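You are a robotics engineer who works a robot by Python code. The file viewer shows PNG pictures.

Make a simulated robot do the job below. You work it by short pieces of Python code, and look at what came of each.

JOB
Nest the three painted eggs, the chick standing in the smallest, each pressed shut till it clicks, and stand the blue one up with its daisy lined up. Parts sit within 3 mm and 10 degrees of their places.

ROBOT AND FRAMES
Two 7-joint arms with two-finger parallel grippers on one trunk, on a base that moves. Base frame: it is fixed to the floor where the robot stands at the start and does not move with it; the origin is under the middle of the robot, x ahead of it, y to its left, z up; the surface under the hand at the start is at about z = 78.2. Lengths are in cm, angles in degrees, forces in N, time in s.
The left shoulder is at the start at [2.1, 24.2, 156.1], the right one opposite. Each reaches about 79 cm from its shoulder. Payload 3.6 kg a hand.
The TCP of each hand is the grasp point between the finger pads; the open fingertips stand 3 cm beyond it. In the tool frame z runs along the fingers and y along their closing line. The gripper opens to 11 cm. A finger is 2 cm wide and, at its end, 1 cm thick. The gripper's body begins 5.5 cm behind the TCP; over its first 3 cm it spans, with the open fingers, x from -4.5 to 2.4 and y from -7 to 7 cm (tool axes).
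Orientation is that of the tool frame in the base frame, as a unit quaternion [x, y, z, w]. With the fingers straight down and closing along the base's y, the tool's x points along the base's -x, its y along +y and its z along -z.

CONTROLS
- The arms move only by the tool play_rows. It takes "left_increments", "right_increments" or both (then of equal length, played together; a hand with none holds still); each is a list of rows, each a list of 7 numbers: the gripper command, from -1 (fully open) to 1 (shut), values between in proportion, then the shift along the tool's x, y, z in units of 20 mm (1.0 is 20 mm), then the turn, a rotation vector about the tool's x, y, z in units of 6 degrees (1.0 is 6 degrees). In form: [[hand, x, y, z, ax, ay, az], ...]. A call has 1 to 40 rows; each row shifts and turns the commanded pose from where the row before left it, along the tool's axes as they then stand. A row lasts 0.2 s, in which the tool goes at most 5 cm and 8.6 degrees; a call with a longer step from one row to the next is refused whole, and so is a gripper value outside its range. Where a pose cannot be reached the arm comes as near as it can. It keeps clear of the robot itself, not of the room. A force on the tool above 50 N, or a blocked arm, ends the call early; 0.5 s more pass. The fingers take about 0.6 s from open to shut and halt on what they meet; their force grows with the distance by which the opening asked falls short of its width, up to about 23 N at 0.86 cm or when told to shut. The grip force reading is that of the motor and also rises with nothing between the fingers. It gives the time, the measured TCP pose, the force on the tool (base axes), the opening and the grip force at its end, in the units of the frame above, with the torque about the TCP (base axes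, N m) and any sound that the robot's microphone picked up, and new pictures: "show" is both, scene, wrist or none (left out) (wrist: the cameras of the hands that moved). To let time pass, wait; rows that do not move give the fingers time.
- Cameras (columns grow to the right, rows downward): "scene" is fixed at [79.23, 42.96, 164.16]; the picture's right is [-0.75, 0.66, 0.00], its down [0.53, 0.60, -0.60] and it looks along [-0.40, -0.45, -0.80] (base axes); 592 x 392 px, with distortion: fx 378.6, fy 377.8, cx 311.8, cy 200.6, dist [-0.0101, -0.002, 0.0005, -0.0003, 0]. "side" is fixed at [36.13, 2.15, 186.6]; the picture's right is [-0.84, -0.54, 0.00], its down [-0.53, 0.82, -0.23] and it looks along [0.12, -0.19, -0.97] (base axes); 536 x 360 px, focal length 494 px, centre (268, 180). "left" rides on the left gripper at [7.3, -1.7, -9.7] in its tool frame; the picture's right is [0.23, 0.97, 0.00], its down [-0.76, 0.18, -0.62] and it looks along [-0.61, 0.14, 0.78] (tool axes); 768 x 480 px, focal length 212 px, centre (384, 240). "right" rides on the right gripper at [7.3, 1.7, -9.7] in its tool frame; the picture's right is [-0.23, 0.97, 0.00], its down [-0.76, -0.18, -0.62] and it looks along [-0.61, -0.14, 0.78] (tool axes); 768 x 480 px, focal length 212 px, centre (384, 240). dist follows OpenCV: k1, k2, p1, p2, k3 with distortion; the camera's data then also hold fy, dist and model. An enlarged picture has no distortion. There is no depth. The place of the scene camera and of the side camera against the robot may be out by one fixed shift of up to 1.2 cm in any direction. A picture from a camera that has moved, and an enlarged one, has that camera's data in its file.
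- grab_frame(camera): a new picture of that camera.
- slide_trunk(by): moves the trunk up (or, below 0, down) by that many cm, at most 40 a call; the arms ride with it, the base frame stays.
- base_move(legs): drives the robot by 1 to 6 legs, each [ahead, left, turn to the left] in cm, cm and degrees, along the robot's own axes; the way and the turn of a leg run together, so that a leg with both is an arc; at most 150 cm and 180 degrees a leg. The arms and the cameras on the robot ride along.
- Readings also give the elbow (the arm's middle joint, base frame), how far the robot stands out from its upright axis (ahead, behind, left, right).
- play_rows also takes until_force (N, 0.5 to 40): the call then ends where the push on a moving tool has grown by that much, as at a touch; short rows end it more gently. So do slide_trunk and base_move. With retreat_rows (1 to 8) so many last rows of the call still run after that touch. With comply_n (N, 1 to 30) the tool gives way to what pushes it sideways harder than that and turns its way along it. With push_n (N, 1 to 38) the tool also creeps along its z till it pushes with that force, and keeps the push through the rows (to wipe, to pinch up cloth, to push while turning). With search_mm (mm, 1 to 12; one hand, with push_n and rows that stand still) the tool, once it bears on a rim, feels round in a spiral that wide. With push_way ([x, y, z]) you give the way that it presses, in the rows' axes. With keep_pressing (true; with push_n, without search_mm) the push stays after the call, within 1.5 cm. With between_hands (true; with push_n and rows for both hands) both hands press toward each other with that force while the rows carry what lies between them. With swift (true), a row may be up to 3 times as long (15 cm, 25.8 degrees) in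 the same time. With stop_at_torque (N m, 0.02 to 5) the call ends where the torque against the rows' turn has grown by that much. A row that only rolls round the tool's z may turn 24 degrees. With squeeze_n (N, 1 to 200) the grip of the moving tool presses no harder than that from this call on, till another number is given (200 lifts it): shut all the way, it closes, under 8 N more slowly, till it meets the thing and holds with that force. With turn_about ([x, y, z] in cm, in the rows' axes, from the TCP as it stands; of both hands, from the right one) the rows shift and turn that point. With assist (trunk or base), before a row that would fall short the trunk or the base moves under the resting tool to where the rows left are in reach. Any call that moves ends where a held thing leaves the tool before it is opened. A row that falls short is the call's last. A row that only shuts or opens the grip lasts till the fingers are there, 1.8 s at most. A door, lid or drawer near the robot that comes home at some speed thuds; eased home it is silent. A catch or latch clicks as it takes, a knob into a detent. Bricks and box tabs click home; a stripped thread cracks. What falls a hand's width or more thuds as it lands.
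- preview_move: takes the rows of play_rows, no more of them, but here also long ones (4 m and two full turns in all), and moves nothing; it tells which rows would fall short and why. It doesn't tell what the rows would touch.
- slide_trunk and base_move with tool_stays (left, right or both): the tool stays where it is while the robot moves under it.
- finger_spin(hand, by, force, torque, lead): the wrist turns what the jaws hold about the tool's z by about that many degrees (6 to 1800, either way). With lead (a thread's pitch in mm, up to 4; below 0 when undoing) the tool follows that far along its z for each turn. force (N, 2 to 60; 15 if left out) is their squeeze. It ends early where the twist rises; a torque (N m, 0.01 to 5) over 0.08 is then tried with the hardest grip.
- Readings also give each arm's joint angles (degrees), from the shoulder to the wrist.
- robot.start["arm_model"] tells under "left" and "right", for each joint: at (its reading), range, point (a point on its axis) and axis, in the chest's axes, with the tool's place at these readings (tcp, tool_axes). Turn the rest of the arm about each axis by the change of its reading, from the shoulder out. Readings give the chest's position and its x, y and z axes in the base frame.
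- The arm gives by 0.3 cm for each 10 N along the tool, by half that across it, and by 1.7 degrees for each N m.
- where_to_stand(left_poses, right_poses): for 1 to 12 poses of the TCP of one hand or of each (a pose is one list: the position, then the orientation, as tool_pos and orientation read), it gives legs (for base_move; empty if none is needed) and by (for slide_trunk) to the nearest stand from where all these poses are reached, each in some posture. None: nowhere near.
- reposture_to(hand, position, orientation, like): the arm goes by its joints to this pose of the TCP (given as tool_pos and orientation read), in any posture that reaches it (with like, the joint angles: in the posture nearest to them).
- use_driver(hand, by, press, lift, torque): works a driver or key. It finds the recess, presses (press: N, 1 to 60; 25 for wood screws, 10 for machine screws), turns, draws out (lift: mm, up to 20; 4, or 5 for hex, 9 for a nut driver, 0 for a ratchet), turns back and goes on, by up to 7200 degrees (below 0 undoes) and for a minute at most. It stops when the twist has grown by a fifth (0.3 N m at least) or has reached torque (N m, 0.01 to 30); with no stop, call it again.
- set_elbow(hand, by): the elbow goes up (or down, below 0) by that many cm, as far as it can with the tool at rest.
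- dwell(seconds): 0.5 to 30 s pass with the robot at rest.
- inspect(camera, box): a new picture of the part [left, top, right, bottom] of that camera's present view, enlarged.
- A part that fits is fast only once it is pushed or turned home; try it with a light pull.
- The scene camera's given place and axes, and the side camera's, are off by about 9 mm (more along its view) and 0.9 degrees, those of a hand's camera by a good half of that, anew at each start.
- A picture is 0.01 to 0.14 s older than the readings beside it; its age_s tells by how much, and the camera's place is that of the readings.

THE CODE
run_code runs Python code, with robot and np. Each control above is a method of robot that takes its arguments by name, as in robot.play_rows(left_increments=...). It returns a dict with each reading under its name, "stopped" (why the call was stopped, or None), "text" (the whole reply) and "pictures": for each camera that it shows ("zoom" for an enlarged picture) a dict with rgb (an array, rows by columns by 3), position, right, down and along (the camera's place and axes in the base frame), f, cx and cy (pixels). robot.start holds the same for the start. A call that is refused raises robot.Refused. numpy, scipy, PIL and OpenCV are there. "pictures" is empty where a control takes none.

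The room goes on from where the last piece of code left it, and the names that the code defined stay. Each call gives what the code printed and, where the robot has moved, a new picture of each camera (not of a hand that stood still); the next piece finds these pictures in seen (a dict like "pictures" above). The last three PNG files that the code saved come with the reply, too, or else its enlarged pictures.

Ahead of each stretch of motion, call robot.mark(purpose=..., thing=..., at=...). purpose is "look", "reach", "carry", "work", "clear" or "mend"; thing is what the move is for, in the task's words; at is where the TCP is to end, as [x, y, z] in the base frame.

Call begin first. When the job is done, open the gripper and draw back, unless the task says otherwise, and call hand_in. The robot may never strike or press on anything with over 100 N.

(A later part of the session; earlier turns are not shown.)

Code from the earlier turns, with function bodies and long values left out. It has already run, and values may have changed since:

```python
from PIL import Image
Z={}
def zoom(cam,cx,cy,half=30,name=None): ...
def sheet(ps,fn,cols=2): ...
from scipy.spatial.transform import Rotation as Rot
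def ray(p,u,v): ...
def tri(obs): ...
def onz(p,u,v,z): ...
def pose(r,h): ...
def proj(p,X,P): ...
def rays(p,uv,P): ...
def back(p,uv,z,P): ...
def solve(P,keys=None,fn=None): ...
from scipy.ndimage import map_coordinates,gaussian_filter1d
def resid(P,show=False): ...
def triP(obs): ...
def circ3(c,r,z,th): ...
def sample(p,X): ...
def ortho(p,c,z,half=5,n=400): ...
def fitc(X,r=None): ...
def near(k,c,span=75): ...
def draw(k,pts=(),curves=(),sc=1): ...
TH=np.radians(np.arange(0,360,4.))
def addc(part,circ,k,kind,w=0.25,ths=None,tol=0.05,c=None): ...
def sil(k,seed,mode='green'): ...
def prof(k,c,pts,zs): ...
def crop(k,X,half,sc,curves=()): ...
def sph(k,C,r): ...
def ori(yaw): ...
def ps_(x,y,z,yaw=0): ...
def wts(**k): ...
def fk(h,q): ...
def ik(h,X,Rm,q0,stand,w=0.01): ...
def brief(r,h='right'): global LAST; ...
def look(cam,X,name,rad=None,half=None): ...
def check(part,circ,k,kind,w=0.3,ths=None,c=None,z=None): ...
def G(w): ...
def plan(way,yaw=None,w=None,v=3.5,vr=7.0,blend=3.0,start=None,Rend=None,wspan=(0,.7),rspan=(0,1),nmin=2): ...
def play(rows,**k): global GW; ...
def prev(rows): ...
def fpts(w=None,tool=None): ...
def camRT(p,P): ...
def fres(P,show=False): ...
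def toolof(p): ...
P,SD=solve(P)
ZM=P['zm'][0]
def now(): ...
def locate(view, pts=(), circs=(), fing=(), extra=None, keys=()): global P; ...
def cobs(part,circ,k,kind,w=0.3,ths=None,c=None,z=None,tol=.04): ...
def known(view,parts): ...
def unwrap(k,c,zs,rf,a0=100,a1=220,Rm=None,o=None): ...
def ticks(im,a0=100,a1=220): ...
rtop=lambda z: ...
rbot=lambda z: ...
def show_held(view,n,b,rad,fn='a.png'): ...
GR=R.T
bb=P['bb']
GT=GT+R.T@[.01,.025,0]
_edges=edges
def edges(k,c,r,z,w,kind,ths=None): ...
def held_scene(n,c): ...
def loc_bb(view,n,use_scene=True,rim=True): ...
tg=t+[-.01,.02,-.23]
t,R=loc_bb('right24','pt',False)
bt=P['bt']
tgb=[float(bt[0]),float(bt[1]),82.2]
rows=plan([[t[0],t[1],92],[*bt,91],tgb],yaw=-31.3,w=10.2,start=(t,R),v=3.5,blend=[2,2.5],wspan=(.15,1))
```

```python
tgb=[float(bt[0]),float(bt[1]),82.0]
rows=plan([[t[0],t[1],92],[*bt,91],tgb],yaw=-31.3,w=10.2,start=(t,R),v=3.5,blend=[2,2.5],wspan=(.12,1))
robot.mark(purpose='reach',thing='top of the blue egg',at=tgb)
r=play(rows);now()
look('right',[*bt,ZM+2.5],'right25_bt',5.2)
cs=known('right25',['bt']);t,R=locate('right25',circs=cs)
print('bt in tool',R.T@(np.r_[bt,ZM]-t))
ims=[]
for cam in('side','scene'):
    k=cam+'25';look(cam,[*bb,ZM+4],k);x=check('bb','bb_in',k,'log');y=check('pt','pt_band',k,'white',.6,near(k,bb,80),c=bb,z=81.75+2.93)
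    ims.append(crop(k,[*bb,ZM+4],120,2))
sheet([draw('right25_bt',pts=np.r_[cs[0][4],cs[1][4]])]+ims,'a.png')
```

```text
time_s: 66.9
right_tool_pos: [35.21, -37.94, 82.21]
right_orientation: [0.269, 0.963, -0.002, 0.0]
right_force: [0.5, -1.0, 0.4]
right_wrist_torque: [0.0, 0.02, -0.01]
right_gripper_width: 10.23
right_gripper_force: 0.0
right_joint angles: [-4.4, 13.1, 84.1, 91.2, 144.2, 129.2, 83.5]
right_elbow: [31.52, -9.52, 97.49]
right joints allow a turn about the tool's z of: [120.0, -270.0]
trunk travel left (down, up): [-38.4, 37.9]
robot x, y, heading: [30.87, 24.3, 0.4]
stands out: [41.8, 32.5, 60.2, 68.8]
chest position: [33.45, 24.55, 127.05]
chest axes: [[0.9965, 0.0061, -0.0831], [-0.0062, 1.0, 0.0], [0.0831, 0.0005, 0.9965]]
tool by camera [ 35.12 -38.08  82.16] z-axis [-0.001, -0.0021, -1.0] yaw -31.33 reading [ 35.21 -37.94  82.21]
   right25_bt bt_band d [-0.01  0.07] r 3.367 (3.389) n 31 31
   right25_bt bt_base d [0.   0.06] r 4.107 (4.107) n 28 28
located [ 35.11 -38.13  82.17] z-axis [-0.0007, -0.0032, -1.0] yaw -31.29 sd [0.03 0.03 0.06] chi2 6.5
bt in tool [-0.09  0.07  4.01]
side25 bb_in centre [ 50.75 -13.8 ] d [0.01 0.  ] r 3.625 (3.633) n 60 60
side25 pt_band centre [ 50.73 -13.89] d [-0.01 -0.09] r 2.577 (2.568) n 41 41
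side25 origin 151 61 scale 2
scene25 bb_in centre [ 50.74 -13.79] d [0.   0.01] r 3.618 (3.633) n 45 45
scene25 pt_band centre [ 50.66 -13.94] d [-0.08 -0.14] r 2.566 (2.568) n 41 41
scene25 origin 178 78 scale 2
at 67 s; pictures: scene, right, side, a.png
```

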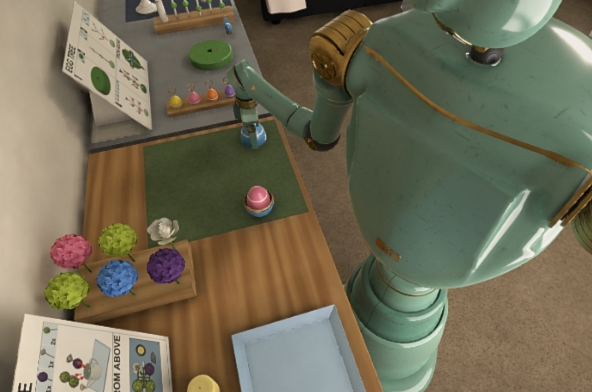

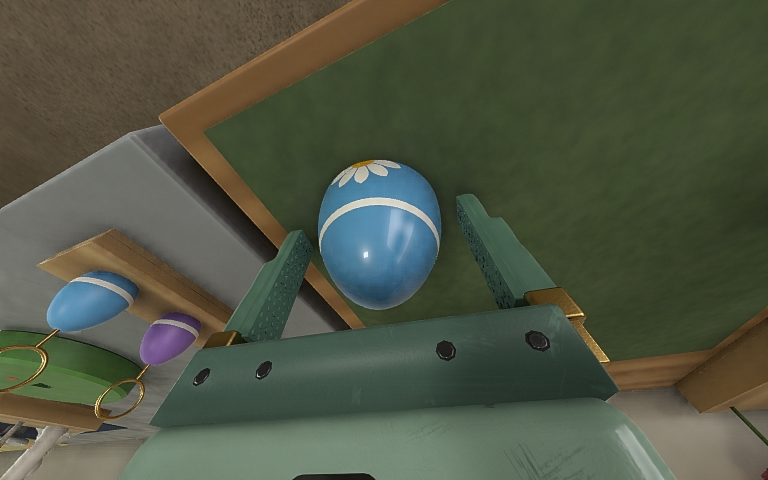

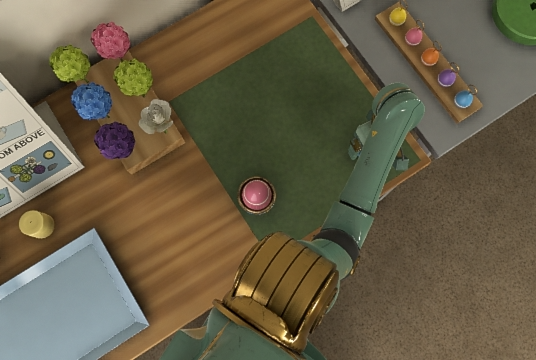

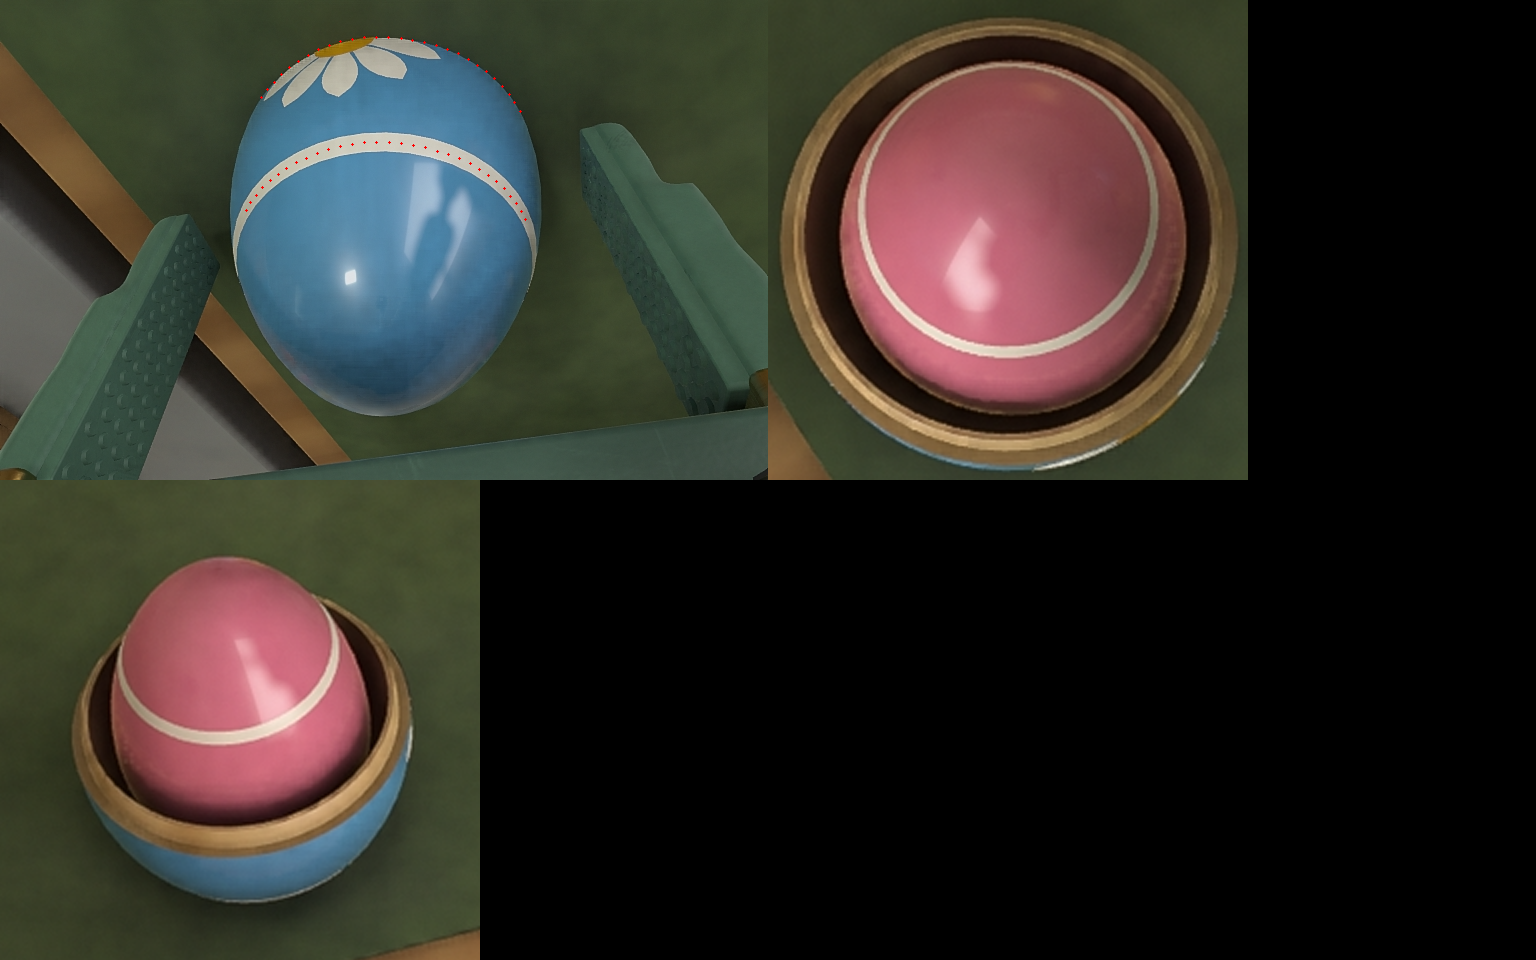

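```python
r=play([[1,-.03,.02,.03,0,0,0]]+[[1,0,0,0,0,0,0]]*3,squeeze_n=20);now()
look('right',[*bt,ZM+2.5],'right26_bt',5.2)
cs=known('right26',['bt']);t,R=locate('right26',circs=cs)
GT=R.T@(np.r_[bt,ZM]-t);GR=R.T;print('base in tool',GT)
d=np.radians(148.7);look('right',[bt[0]+4*np.cos(d),bt[1]+4*np.sin(d),ZM+1],'right26_d');Z['right26_d']['view']='v_right26'
U=np.vstack([unwrap('right26_d',[*bt,ZM],np.arange(2.8,-.1,-.008),rtop),unwrap('right24_bb',[*bb,ZM+4.07],np.arange(.1,-1.8,-.008),rbot)])
Image.fromarray(ticks(U)).save('b.png')
Rn=Rot.from_euler('z',11.4,degrees=True)*Rot.from_matrix(GR.T)
tg=np.r_[bb,82]-Rn.apply(GT)
prev(plan([[t[0],t[1],92.8],[tg[0],tg[1],92.8],tg],Rend=Rn,start=(t,R),v=3.2,blend=[5,2]))
```

```text
time_s: 68.6
right_tool_pos: [35.21, -38.08, 82.21]
right_orientation: [0.274, 0.962, -0.001, -0.001]
right_force: [-0.2, -0.6, 0.9]
right_mean force: [-0.72, -0.29, 0.91]
right_wrist_torque: [0.03, -0.03, 0.02]
right_gripper_width: 7.97
right_gripper_force: 17.2
right_joint angles: [-4.1, 13.0, 84.1, 91.2, 143.9, 129.1, 84.0]
right_elbow: [31.49, -9.48, 97.57]
right joints allow a turn about the tool's z of: [120.0, -270.0]
trunk travel left (down, up): [-38.4, 37.9]
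robot x, y, heading: [30.87, 24.3, 0.4]
stands out: [41.8, 32.5, 60.2, 68.5]
chest position: [33.44, 24.56, 127.05]
chest axes: [[0.9965, 0.0061, -0.083], [-0.0061, 1.0, 0.0], [0.083, 0.0006, 0.9965]]
tool by camera [ 35.28 -37.93  82.06] z-axis [-0.0022, -0.0016, -1.0] yaw -31.77 reading [ 35.21 -38.08  82.21]
   right26_bt bt_band d [0.04 0.19] r 3.354 (3.389) n 31 31
   right26_bt bt_base d [0.07 0.17] r 4.108 (4.107) n 27 27
located [ 35.21 -38.08  82.09] z-axis [-0.0019, -0.0022, -1.0] yaw -31.78 sd [0.03 0.03 0.06] chi2 6.7
base in tool [-0.05 -0.03  3.94]
20 every row is in reach
at 69 s; pictures: scene, right, side, b.png
```

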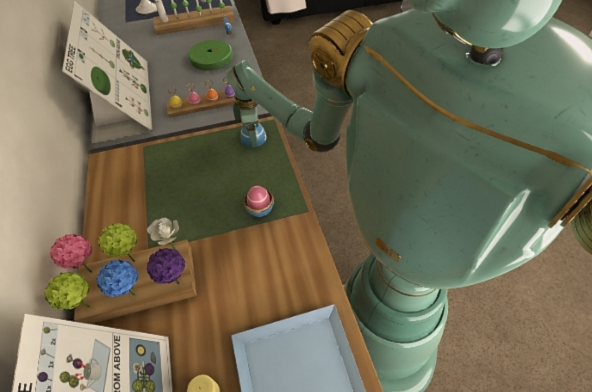

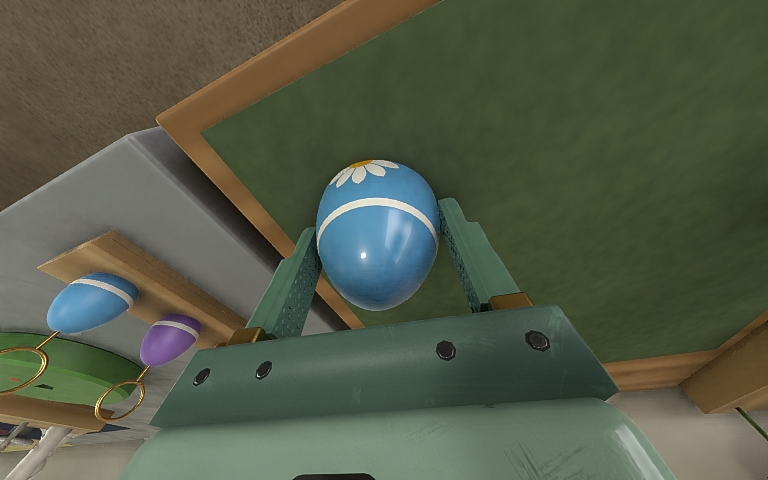

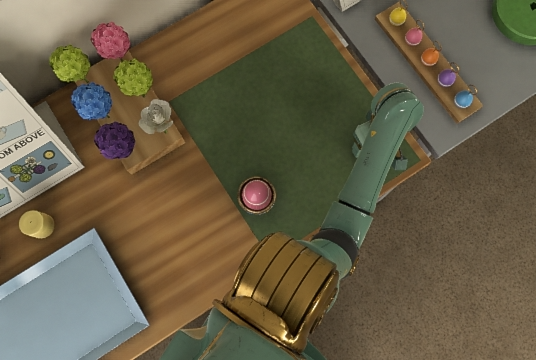

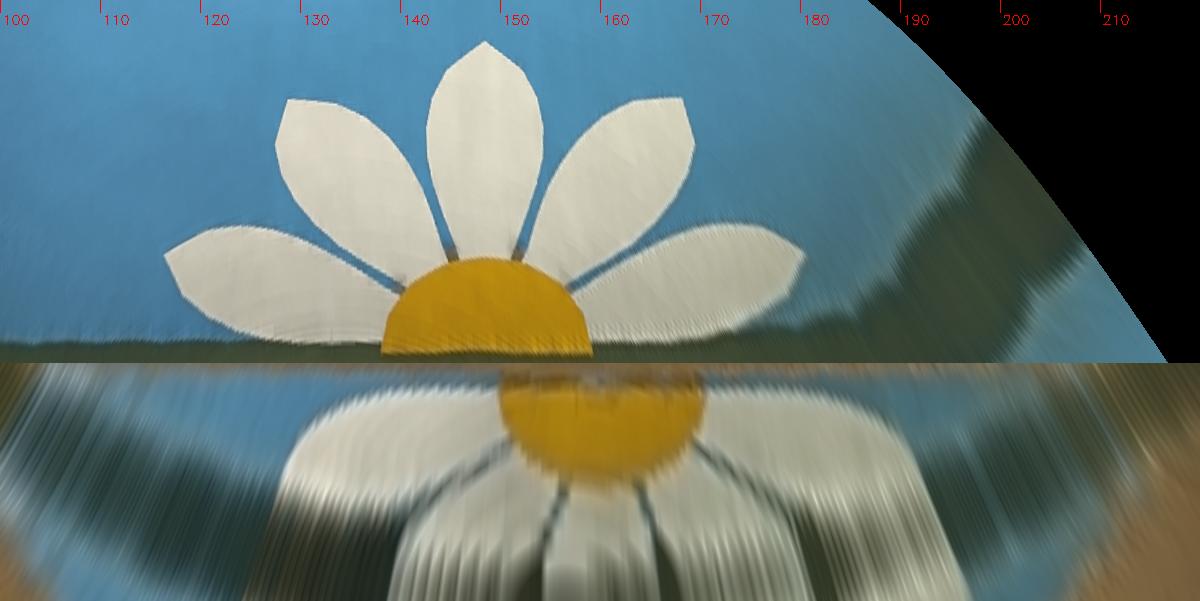

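```python
Rn=Rot.from_euler('z',11.7,degrees=True)*Rot.from_matrix(GR.T)
tg=np.r_[bb,84.3]-Rn.apply(GT)
rows=plan([[t[0],t[1],92],[tg[0],tg[1],93.0],tg],Rend=Rn,start=(t,R),v=3.0,blend=[5,1.6]);prev(rows)
robot.mark(purpose='carry',thing='top of the blue egg',at=[float(x) for x in tg])
r=play(rows);now()
P['bb_sh']=np.array([4.11,4.07])
def loc_blue(view):
    k=view+'_bb';look('right',[*bb,ZM+5],k,5.4)
    t,R=toolof(Z[k]);o=held_scene('bt',t+R@GT)
    def ex(Q,t,R):
        c=t+R@(GT+GR@[0,0,Q['bt_band'][1]])
        e=np.linalg.norm(back(Z['scene_h'],o[4],c[2],Q)[:,:2]-c[:2],axis=1)-o[1];return e/0.04*np.sqrt(6/len(e))
    t,R=locate(view,extra=ex);print('held base',t+R@GT,'bb',bb,'axis',(R@GR)[:,2].round(4).tolist());return t,R
t,R=loc_blue('right27');show_held('right27','bt','bb',5.0)
def daisy(view,c,Rm):
    d=np.radians(160);k=view+'_d';look('right',[bb[0]+4*np.cos(d),bb[1]+4*np.sin(d),(ZM+4.07+c[2])/2+.5],k);Z[k]['view']='v_'+view
    U=np.vstack([unwrap(k,c,np.arange(2.8,-.05,-.008),rtop),unwrap(k,[*bb,ZM+4.07],np.arange(.05,-1.8,-.008),rbot)])
    Image.fromarray(ticks(U)).save('b.png')
    Image.fromarray(draw(k,curves=[circ3(bb,4.11,ZM+4.07,TH),circ3(c,4.11,c[2],TH)])).save('c.png')
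daisy('right27',t+R@GT,None)
```

```text
20 every row is in reach
time_s: 73.0
right_tool_pos: [50.51, -13.63, 88.33]
right_orientation: [0.174, 0.985, 0.0, 0.001]
right_force: [0.5, 0.7, -0.4]
right_wrist_torque: [-0.01, -0.02, 0.01]
right_gripper_width: 7.97
right_gripper_force: 18.6
right_joint angles: [-21.2, 6.7, 30.3, 135.3, 137.3, 151.0, 120.6]
right_elbow: [24.59, -4.69, 98.16]
right joints allow a turn about the tool's z of: [60.0, -320.0]
trunk travel left (down, up): [-38.4, 37.9]
robot x, y, heading: [30.87, 24.3, 0.4]
stands out: [41.9, 32.5, 60.2, 44.4]
chest position: [33.58, 24.53, 127.15]
chest axes: [[0.9966, 0.0061, -0.0826], [-0.0062, 1.0, 0.0], [0.0826, 0.0005, 0.9966]]
tool by camera [ 50.56 -13.78  88.47] z-axis [0.0006, 0.0014, -1.0] yaw -19.99 reading [ 50.51 -13.63  88.33]
   scene_h bt_band d [0.07 0.24] r 3.349 (3.389) n 25 28
located [ 50.56 -13.66  88.35] z-axis [0.0011, 0.0008, -1.0] yaw -20.01 sd [0.04 0.06 0.08] chi2 3.2
held base [ 50.6  -13.7   84.42] bb [ 50.74 -13.8 ] axis [-0.0025, -0.0033, 1.0]
held base predicted [ 50.6  -13.7   84.42] bottom [ 50.74 -13.8 ]
   right27_h bt_band d [-0.03  0.  ] r 3.356 (3.389) n 33 35
at 73 s; pictures: scene, right, side, a.png, b.png, c.png
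```

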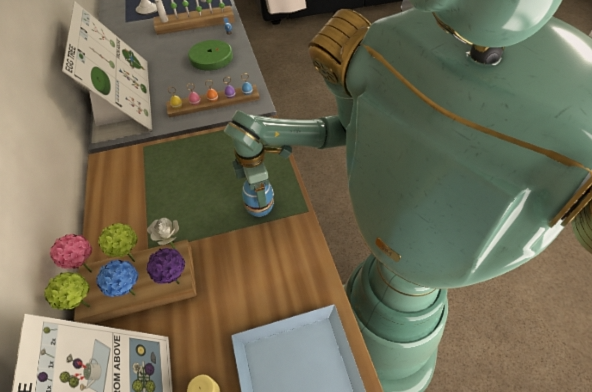

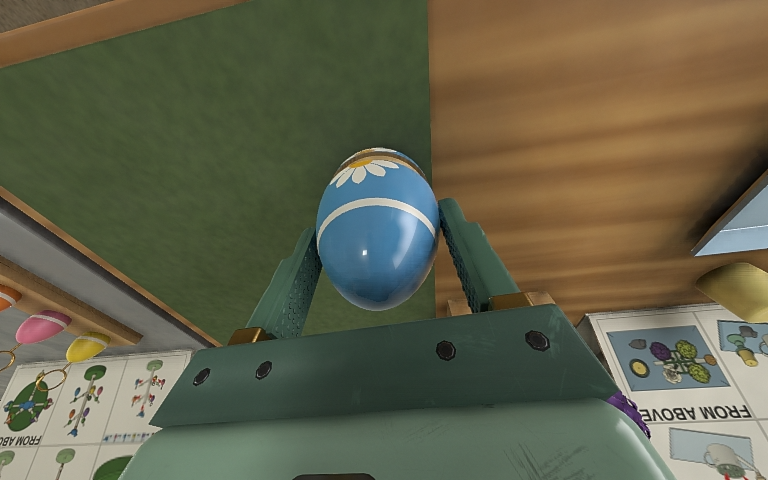

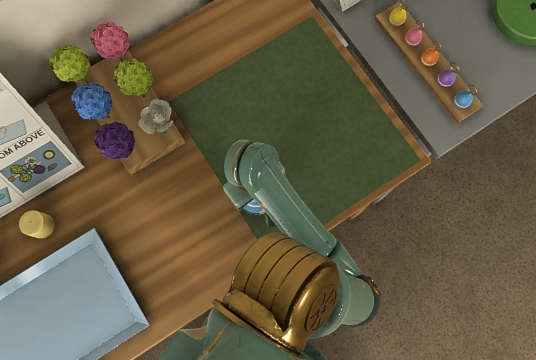

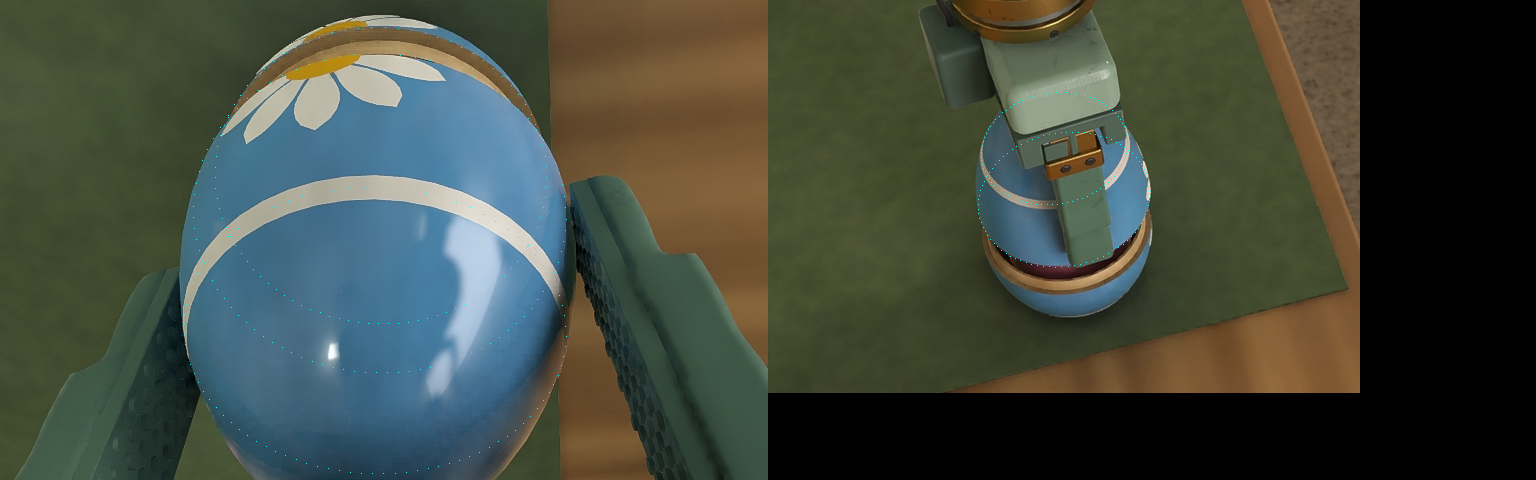

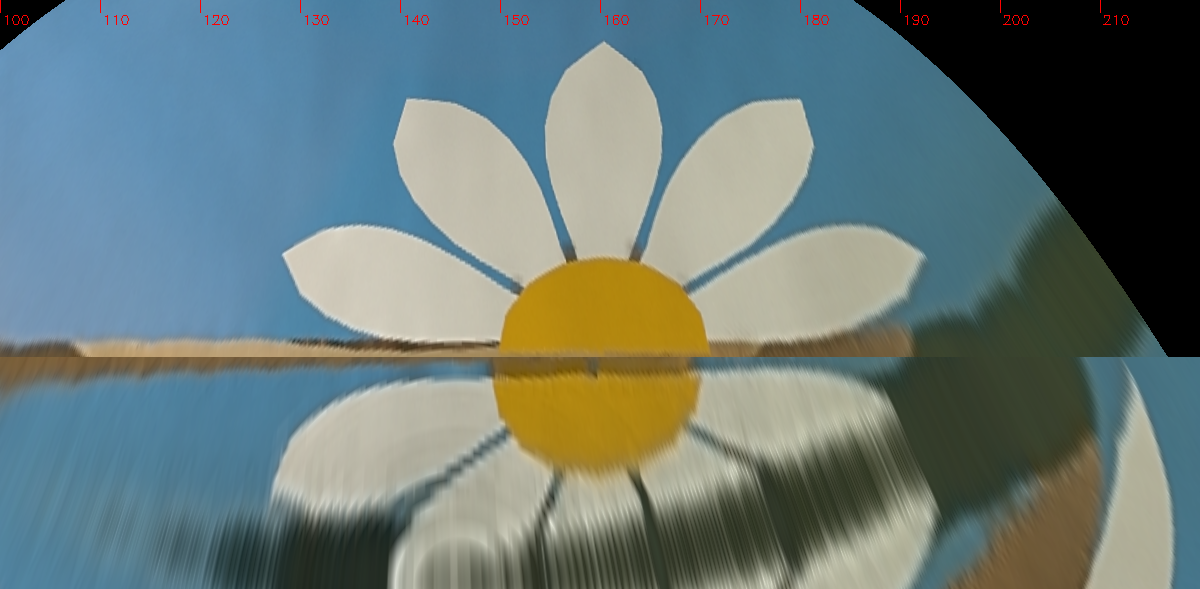

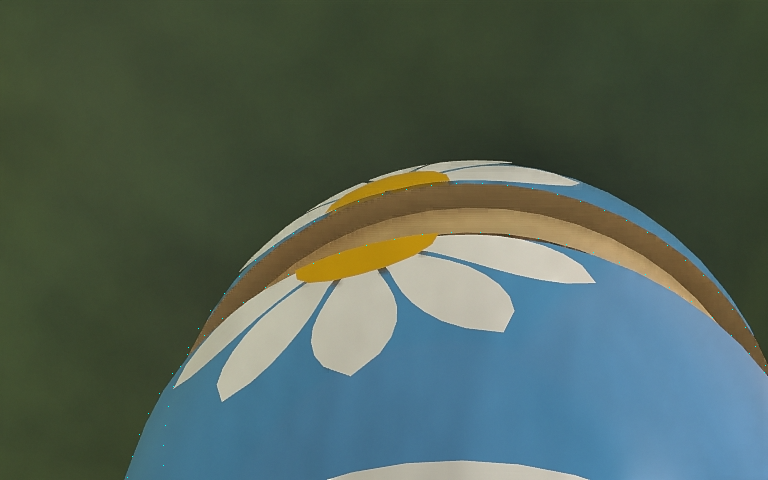

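```python
tg=t+[.14,-.07,83.1-84.42]
r=play(plan([tg],start=(t,R),v=0.6),until_force=6);now()
t,R=loc_blue('right28');daisy('right28',t+R@GT,None)
```

```text
time_s: 74.1
right_tool_pos: [50.61, -13.65, 87.02]
right_orientation: [0.174, 0.985, 0.0, 0.001]
right_force: [0.6, 0.6, 0.5]
right_wrist_torque: [0.0, -0.01, -0.03]
right_gripper_width: 7.97
right_gripper_force: 18.1
right_joint angles: [-20.1, 3.3, 31.0, 133.2, 137.3, 146.7, 120.0]
right_elbow: [24.98, -3.15, 97.71]
right joints allow a turn about the tool's z of: [30.0, -320.0]
trunk travel left (down, up): [-38.4, 37.9]
robot x, y, heading: [30.87, 24.3, 0.4]
stands out: [41.8, 32.5, 60.2, 44.3]
chest position: [33.57, 24.53, 127.15]
chest axes: [[0.9966, 0.0061, -0.0825], [-0.0061, 1.0, -0.0001], [0.0825, 0.0006, 0.9966]]
tool by camera [ 50.58 -13.64  86.99] z-axis [0.0011, 0.0023, -1.0] yaw -19.97 reading [ 50.61 -13.65  87.02]
   scene_h bt_band d [0.04 0.04] r 3.367 (3.389) n 24 28
located [ 50.61 -13.62  86.98] z-axis [0.0014, 0.0014, -1.0] yaw -19.99 sd [0.04 0.06 0.07] chi2 1.3
held base [ 50.65 -13.65  83.04] bb [ 50.74 -13.8 ] axis [-0.0028, -0.0039, 1.0]
at 74 s; pictures: scene, right, side, b.png, c.png
```

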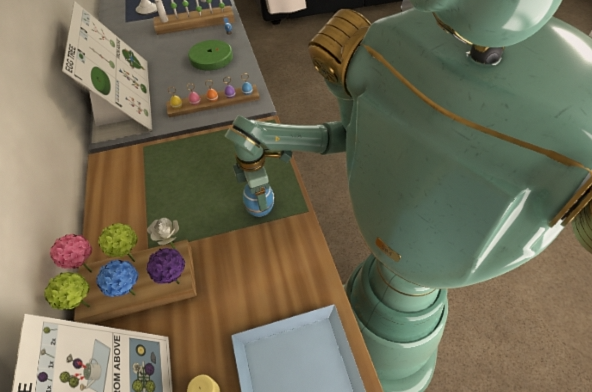

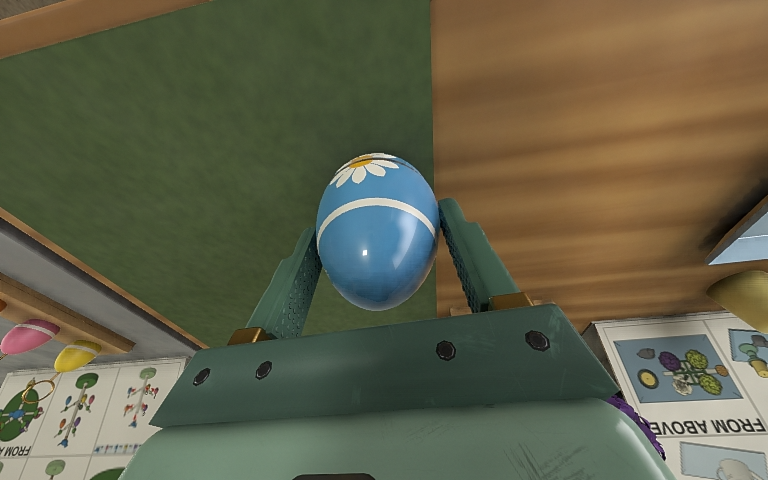

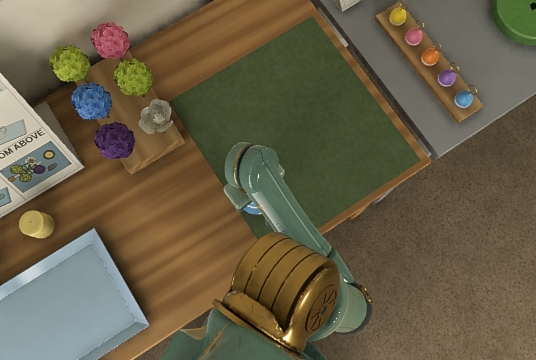

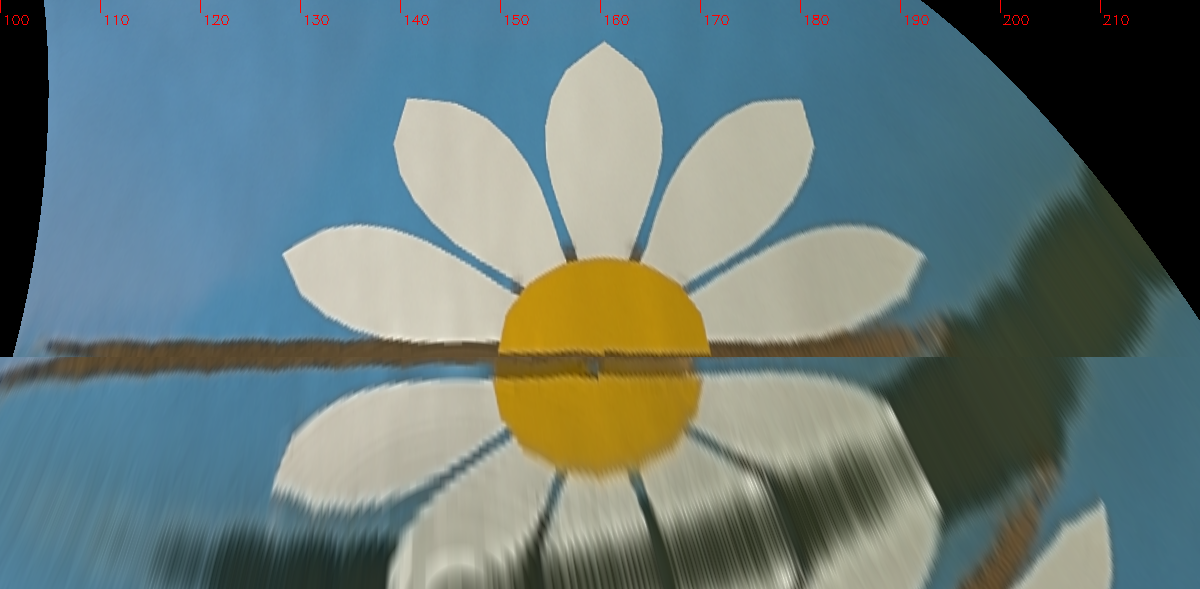

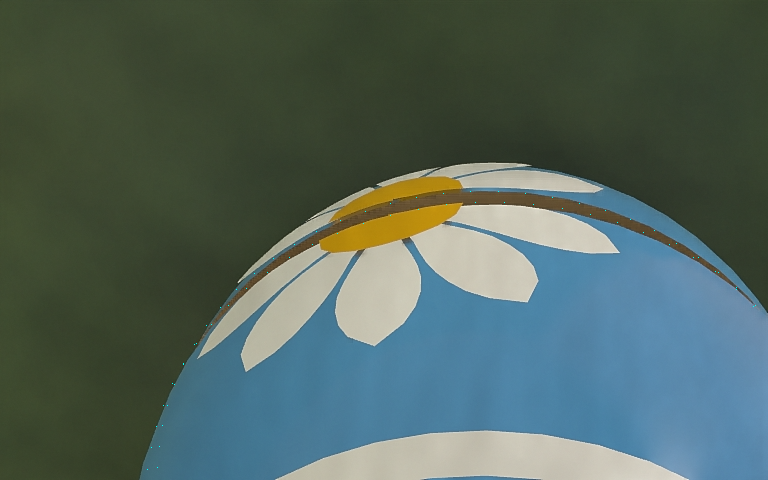

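```python
tg=t+[.12,-.15,81.92-83.04]
robot.mark(purpose='work',thing='blue egg',at=[float(x) for x in tg])
r=play(plan([[tg[0],tg[1],t[2]-.15],tg],start=(t,R),v=0.3,blend=.1),until_force=12);now()
t,R=loc_blue('right29');daisy('right29',t+R@GT,None);sheet([Z['right29_bb'],Z['scene_h']],'a.png')
```

```text
time_s: 75.5
right_tool_pos: [50.79, -13.76, 86.21]
right_orientation: [0.174, 0.985, 0.0, 0.0]
right_force: [-0.6, 0.5, 5.9]
right_wrist_torque: [0.06, 0.03, 0.0]
right_gripper_width: 7.96
right_gripper_force: 18.0
right_joint angles: [-19.0, 1.4, 31.9, 131.3, 137.6, 143.8, 119.6]
right_elbow: [25.41, -2.26, 97.52]
right joints allow a turn about the tool's z of: [20.0, -320.0]
trunk travel left (down, up): [-38.4, 37.9]
robot x, y, heading: [30.86, 24.3, 0.3]
stands out: [41.8, 32.5, 60.3, 44.5]
chest position: [33.52, 24.59, 127.14]
chest axes: [[0.9966, 0.006, -0.082], [-0.0061, 1.0, -0.0007], [0.082, 0.0012, 0.9966]]
heard: snap
tool by camera [ 50.76 -13.81  86.08] z-axis [0.0006, -0.0016, -1.0] yaw -19.94 reading [ 50.79 -13.76  86.21]
   scene_h bt_band d [0.01 0.04] r 3.359 (3.389) n 24 28
located [ 50.78 -13.78  86.13] z-axis [0.0004, -0.001, -1.0] yaw -19.97 sd [0.04 0.06 0.07] chi2 1.9
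held base [ 50.81 -13.82  82.2 ] bb [ 50.74 -13.8 ] axis [-0.0018, -0.0016, 1.0]
at 76 s; pictures: scene, right, side, b.png, c.png, a.png
```

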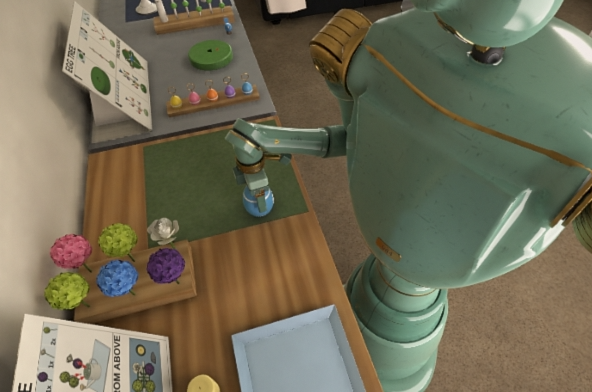

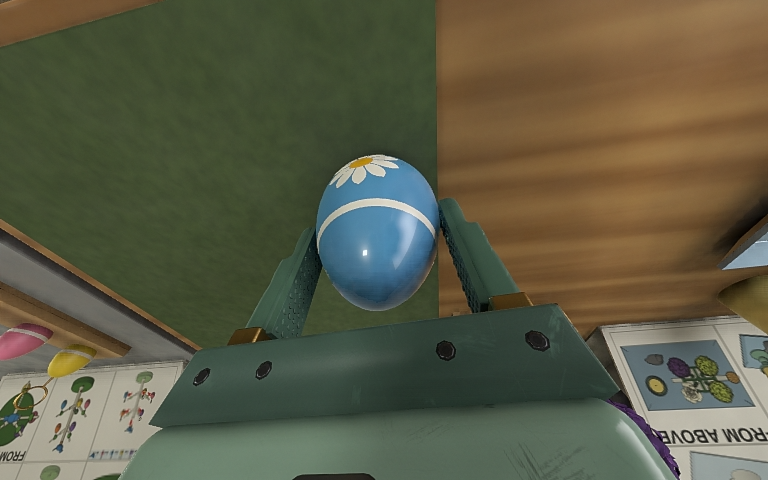

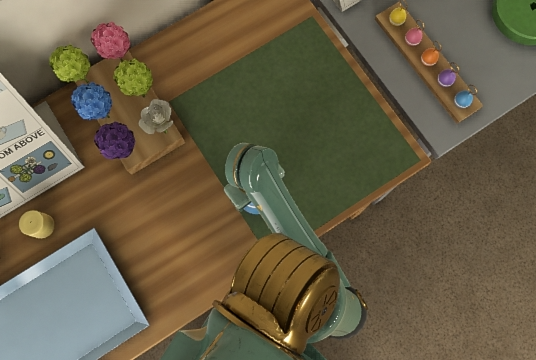

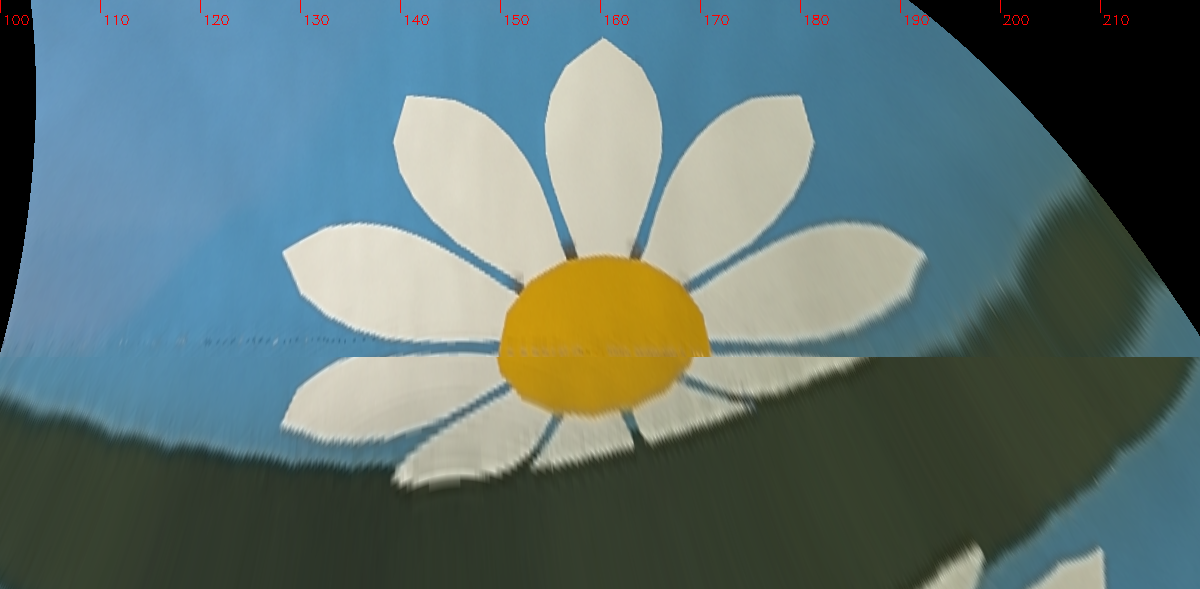

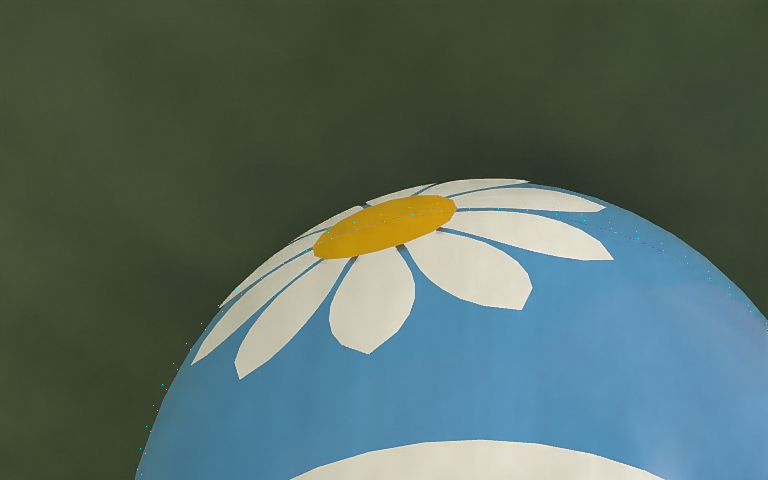

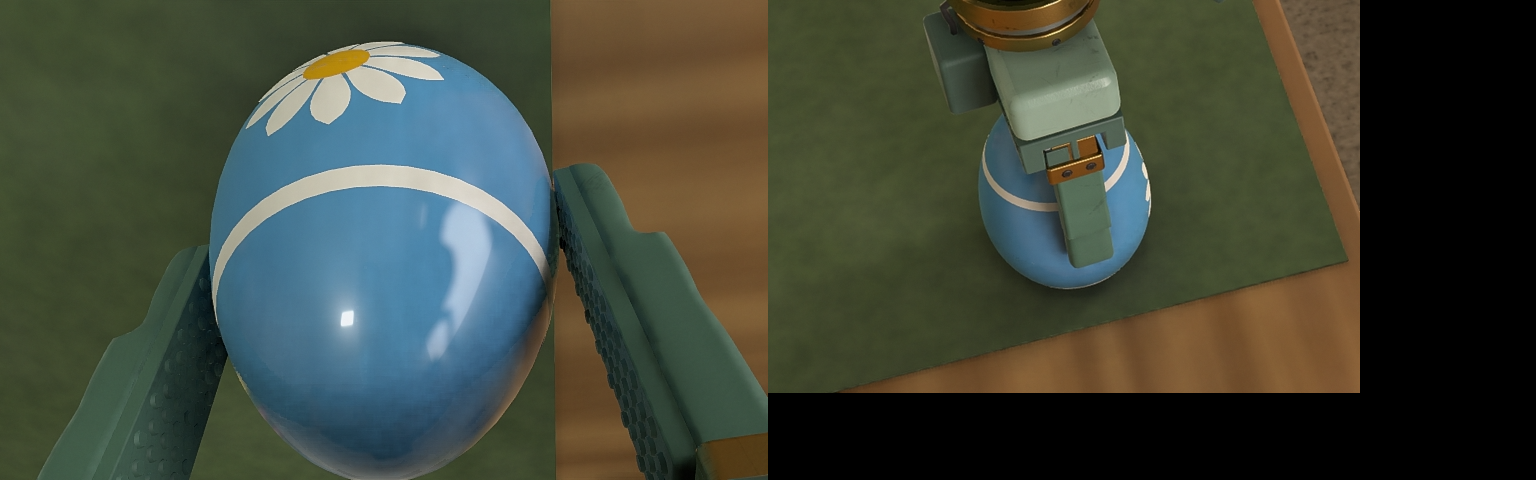

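```python
t_seat=t.copy()
robot.mark(purpose='work',thing='blue egg',at=[float(x) for x in t+[0,0,.8]])
r=play(plan([t+[0,0,1.0]],start=(t,R),v=0.45));now()
t,R=loc_blue('right30');sheet([Z['right30_bb'],Z['scene_h']],'a.png')
```

```text
time_s: 76.7
right_tool_pos: [50.73, -13.96, 86.73]
right_orientation: [0.174, 0.985, 0.0, 0.001]
right_force: [-0.7, 0.0, -0.6]
right_wrist_torque: [-0.01, 0.0, 0.02]
right_gripper_width: 7.96
right_gripper_force: 18.4
right_joint angles: [-19.8, 3.6, 31.2, 132.4, 138.2, 145.9, 120.5]
right_elbow: [25.19, -3.07, 97.66]
right joints allow a turn about the tool's z of: [30.0, -320.0]
trunk travel left (down, up): [-38.4, 37.9]
robot x, y, heading: [30.87, 24.29, 0.4]
stands out: [41.9, 32.5, 60.2, 44.7]
chest position: [33.66, 24.58, 127.09]
chest axes: [[0.9966, 0.0061, -0.0827], [-0.0061, 1.0, 0.0], [0.0827, 0.0005, 0.9966]]
tool by camera [ 50.9  -13.98  86.76] z-axis [0.0022, 0.0008, -1.0] yaw -20.03 reading [ 50.73 -13.96  86.73]
   scene_h bt_band d [-0.11  0.1 ] r 3.353 (3.389) n 24 28
located [ 50.77 -13.94  86.73] z-axis [0.0021, 0.0004, -1.0] yaw -20.03 sd [0.04 0.06 0.07] chi2 2.4
held base [ 50.82 -13.98  82.79] bb [ 50.74 -13.8 ] axis [-0.0035, -0.003, 1.0]
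at 77 s; pictures: scene, right, side, a.png
```

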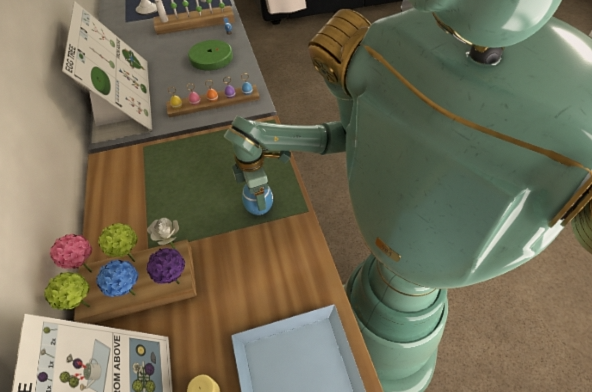

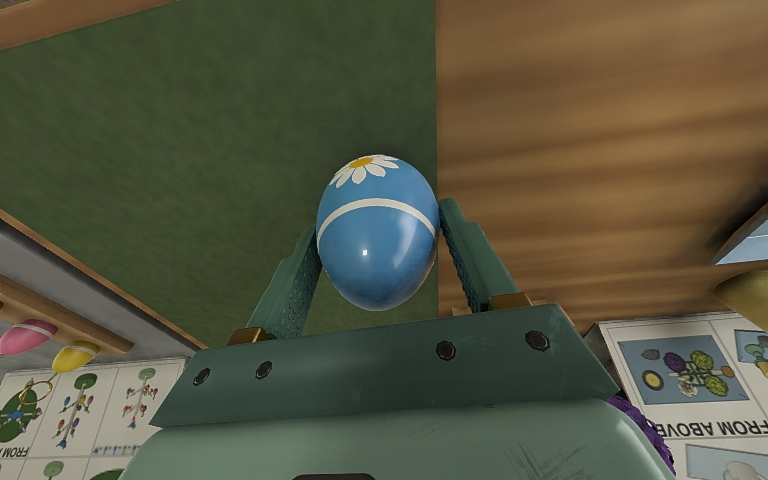

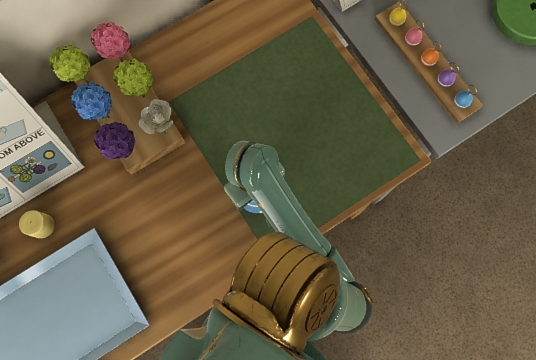

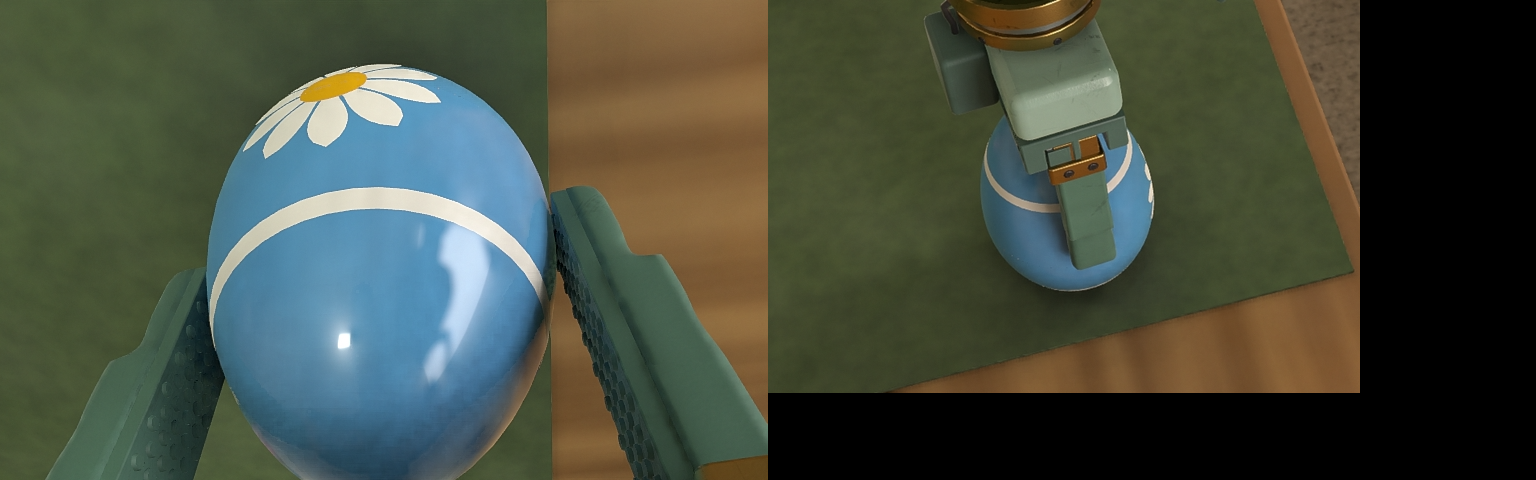

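```python
tg=t+[0,0.03,-.7]
robot.mark(purpose='carry',thing='blue egg',at=[float(x) for x in tg])
r=play(plan([tg],start=(t,R),v=0.25),until_force=5);now()
t,R=loc_blue('right31')
prev(plan([[t[0],t[1],96],[54,-28,101]],start=(t,R),v=3.2,blend=2.5))
```

```text
time_s: 77.7
right_tool_pos: [50.76, -13.89, 86.13]
right_orientation: [0.174, 0.985, 0.0, 0.001]
right_force: [0.1, -1.0, -0.4]
right_wrist_torque: [-0.02, -0.01, 0.02]
right_gripper_width: 7.96
right_gripper_force: 18.1
right_joint angles: [-19.3, 2.1, 31.6, 131.4, 138.2, 143.9, 120.3]
right_elbow: [25.48, -2.34, 97.24]
right joints allow a turn about the tool's z of: [30.0, -320.0]
trunk travel left (down, up): [-38.4, 37.9]
robot x, y, heading: [30.87, 24.3, 0.4]
stands out: [41.8, 32.5, 60.2, 44.6]
chest position: [33.65, 24.59, 127.09]
chest axes: [[0.9966, 0.0061, -0.0826], [-0.0061, 1.0, -0.0001], [0.0826, 0.0006, 0.9966]]
tool by camera [ 50.82 -13.94  86.15] z-axis [-0.0006, 0.0006, -1.0] yaw -19.93 reading [ 50.76 -13.89  86.13]
   scene_h bt_band d [0.03 0.09] r 3.350 (3.389) n 23 28
located [ 50.81 -13.91  86.13] z-axis [0.0003, 0.0003, -1.0] yaw -19.97 sd [0.04 0.06 0.07] chi2 1.9
held base [ 50.85 -13.95  82.19] bb [ 50.74 -13.8 ] axis [-0.0017, -0.0028, 1.0]
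11 right hand would fall short: row 10 (row 10: joint 5, 6 at its end (1 is at the shoulder); short by 0.8 cm and 0.0 degrees; another posture of the arm reaches the last pose; with assist the robot looks for a place from which the rows are in reach)
at 78 s; pictures: scene, right, side, 403_zoom.png, 405_zoom.png
```

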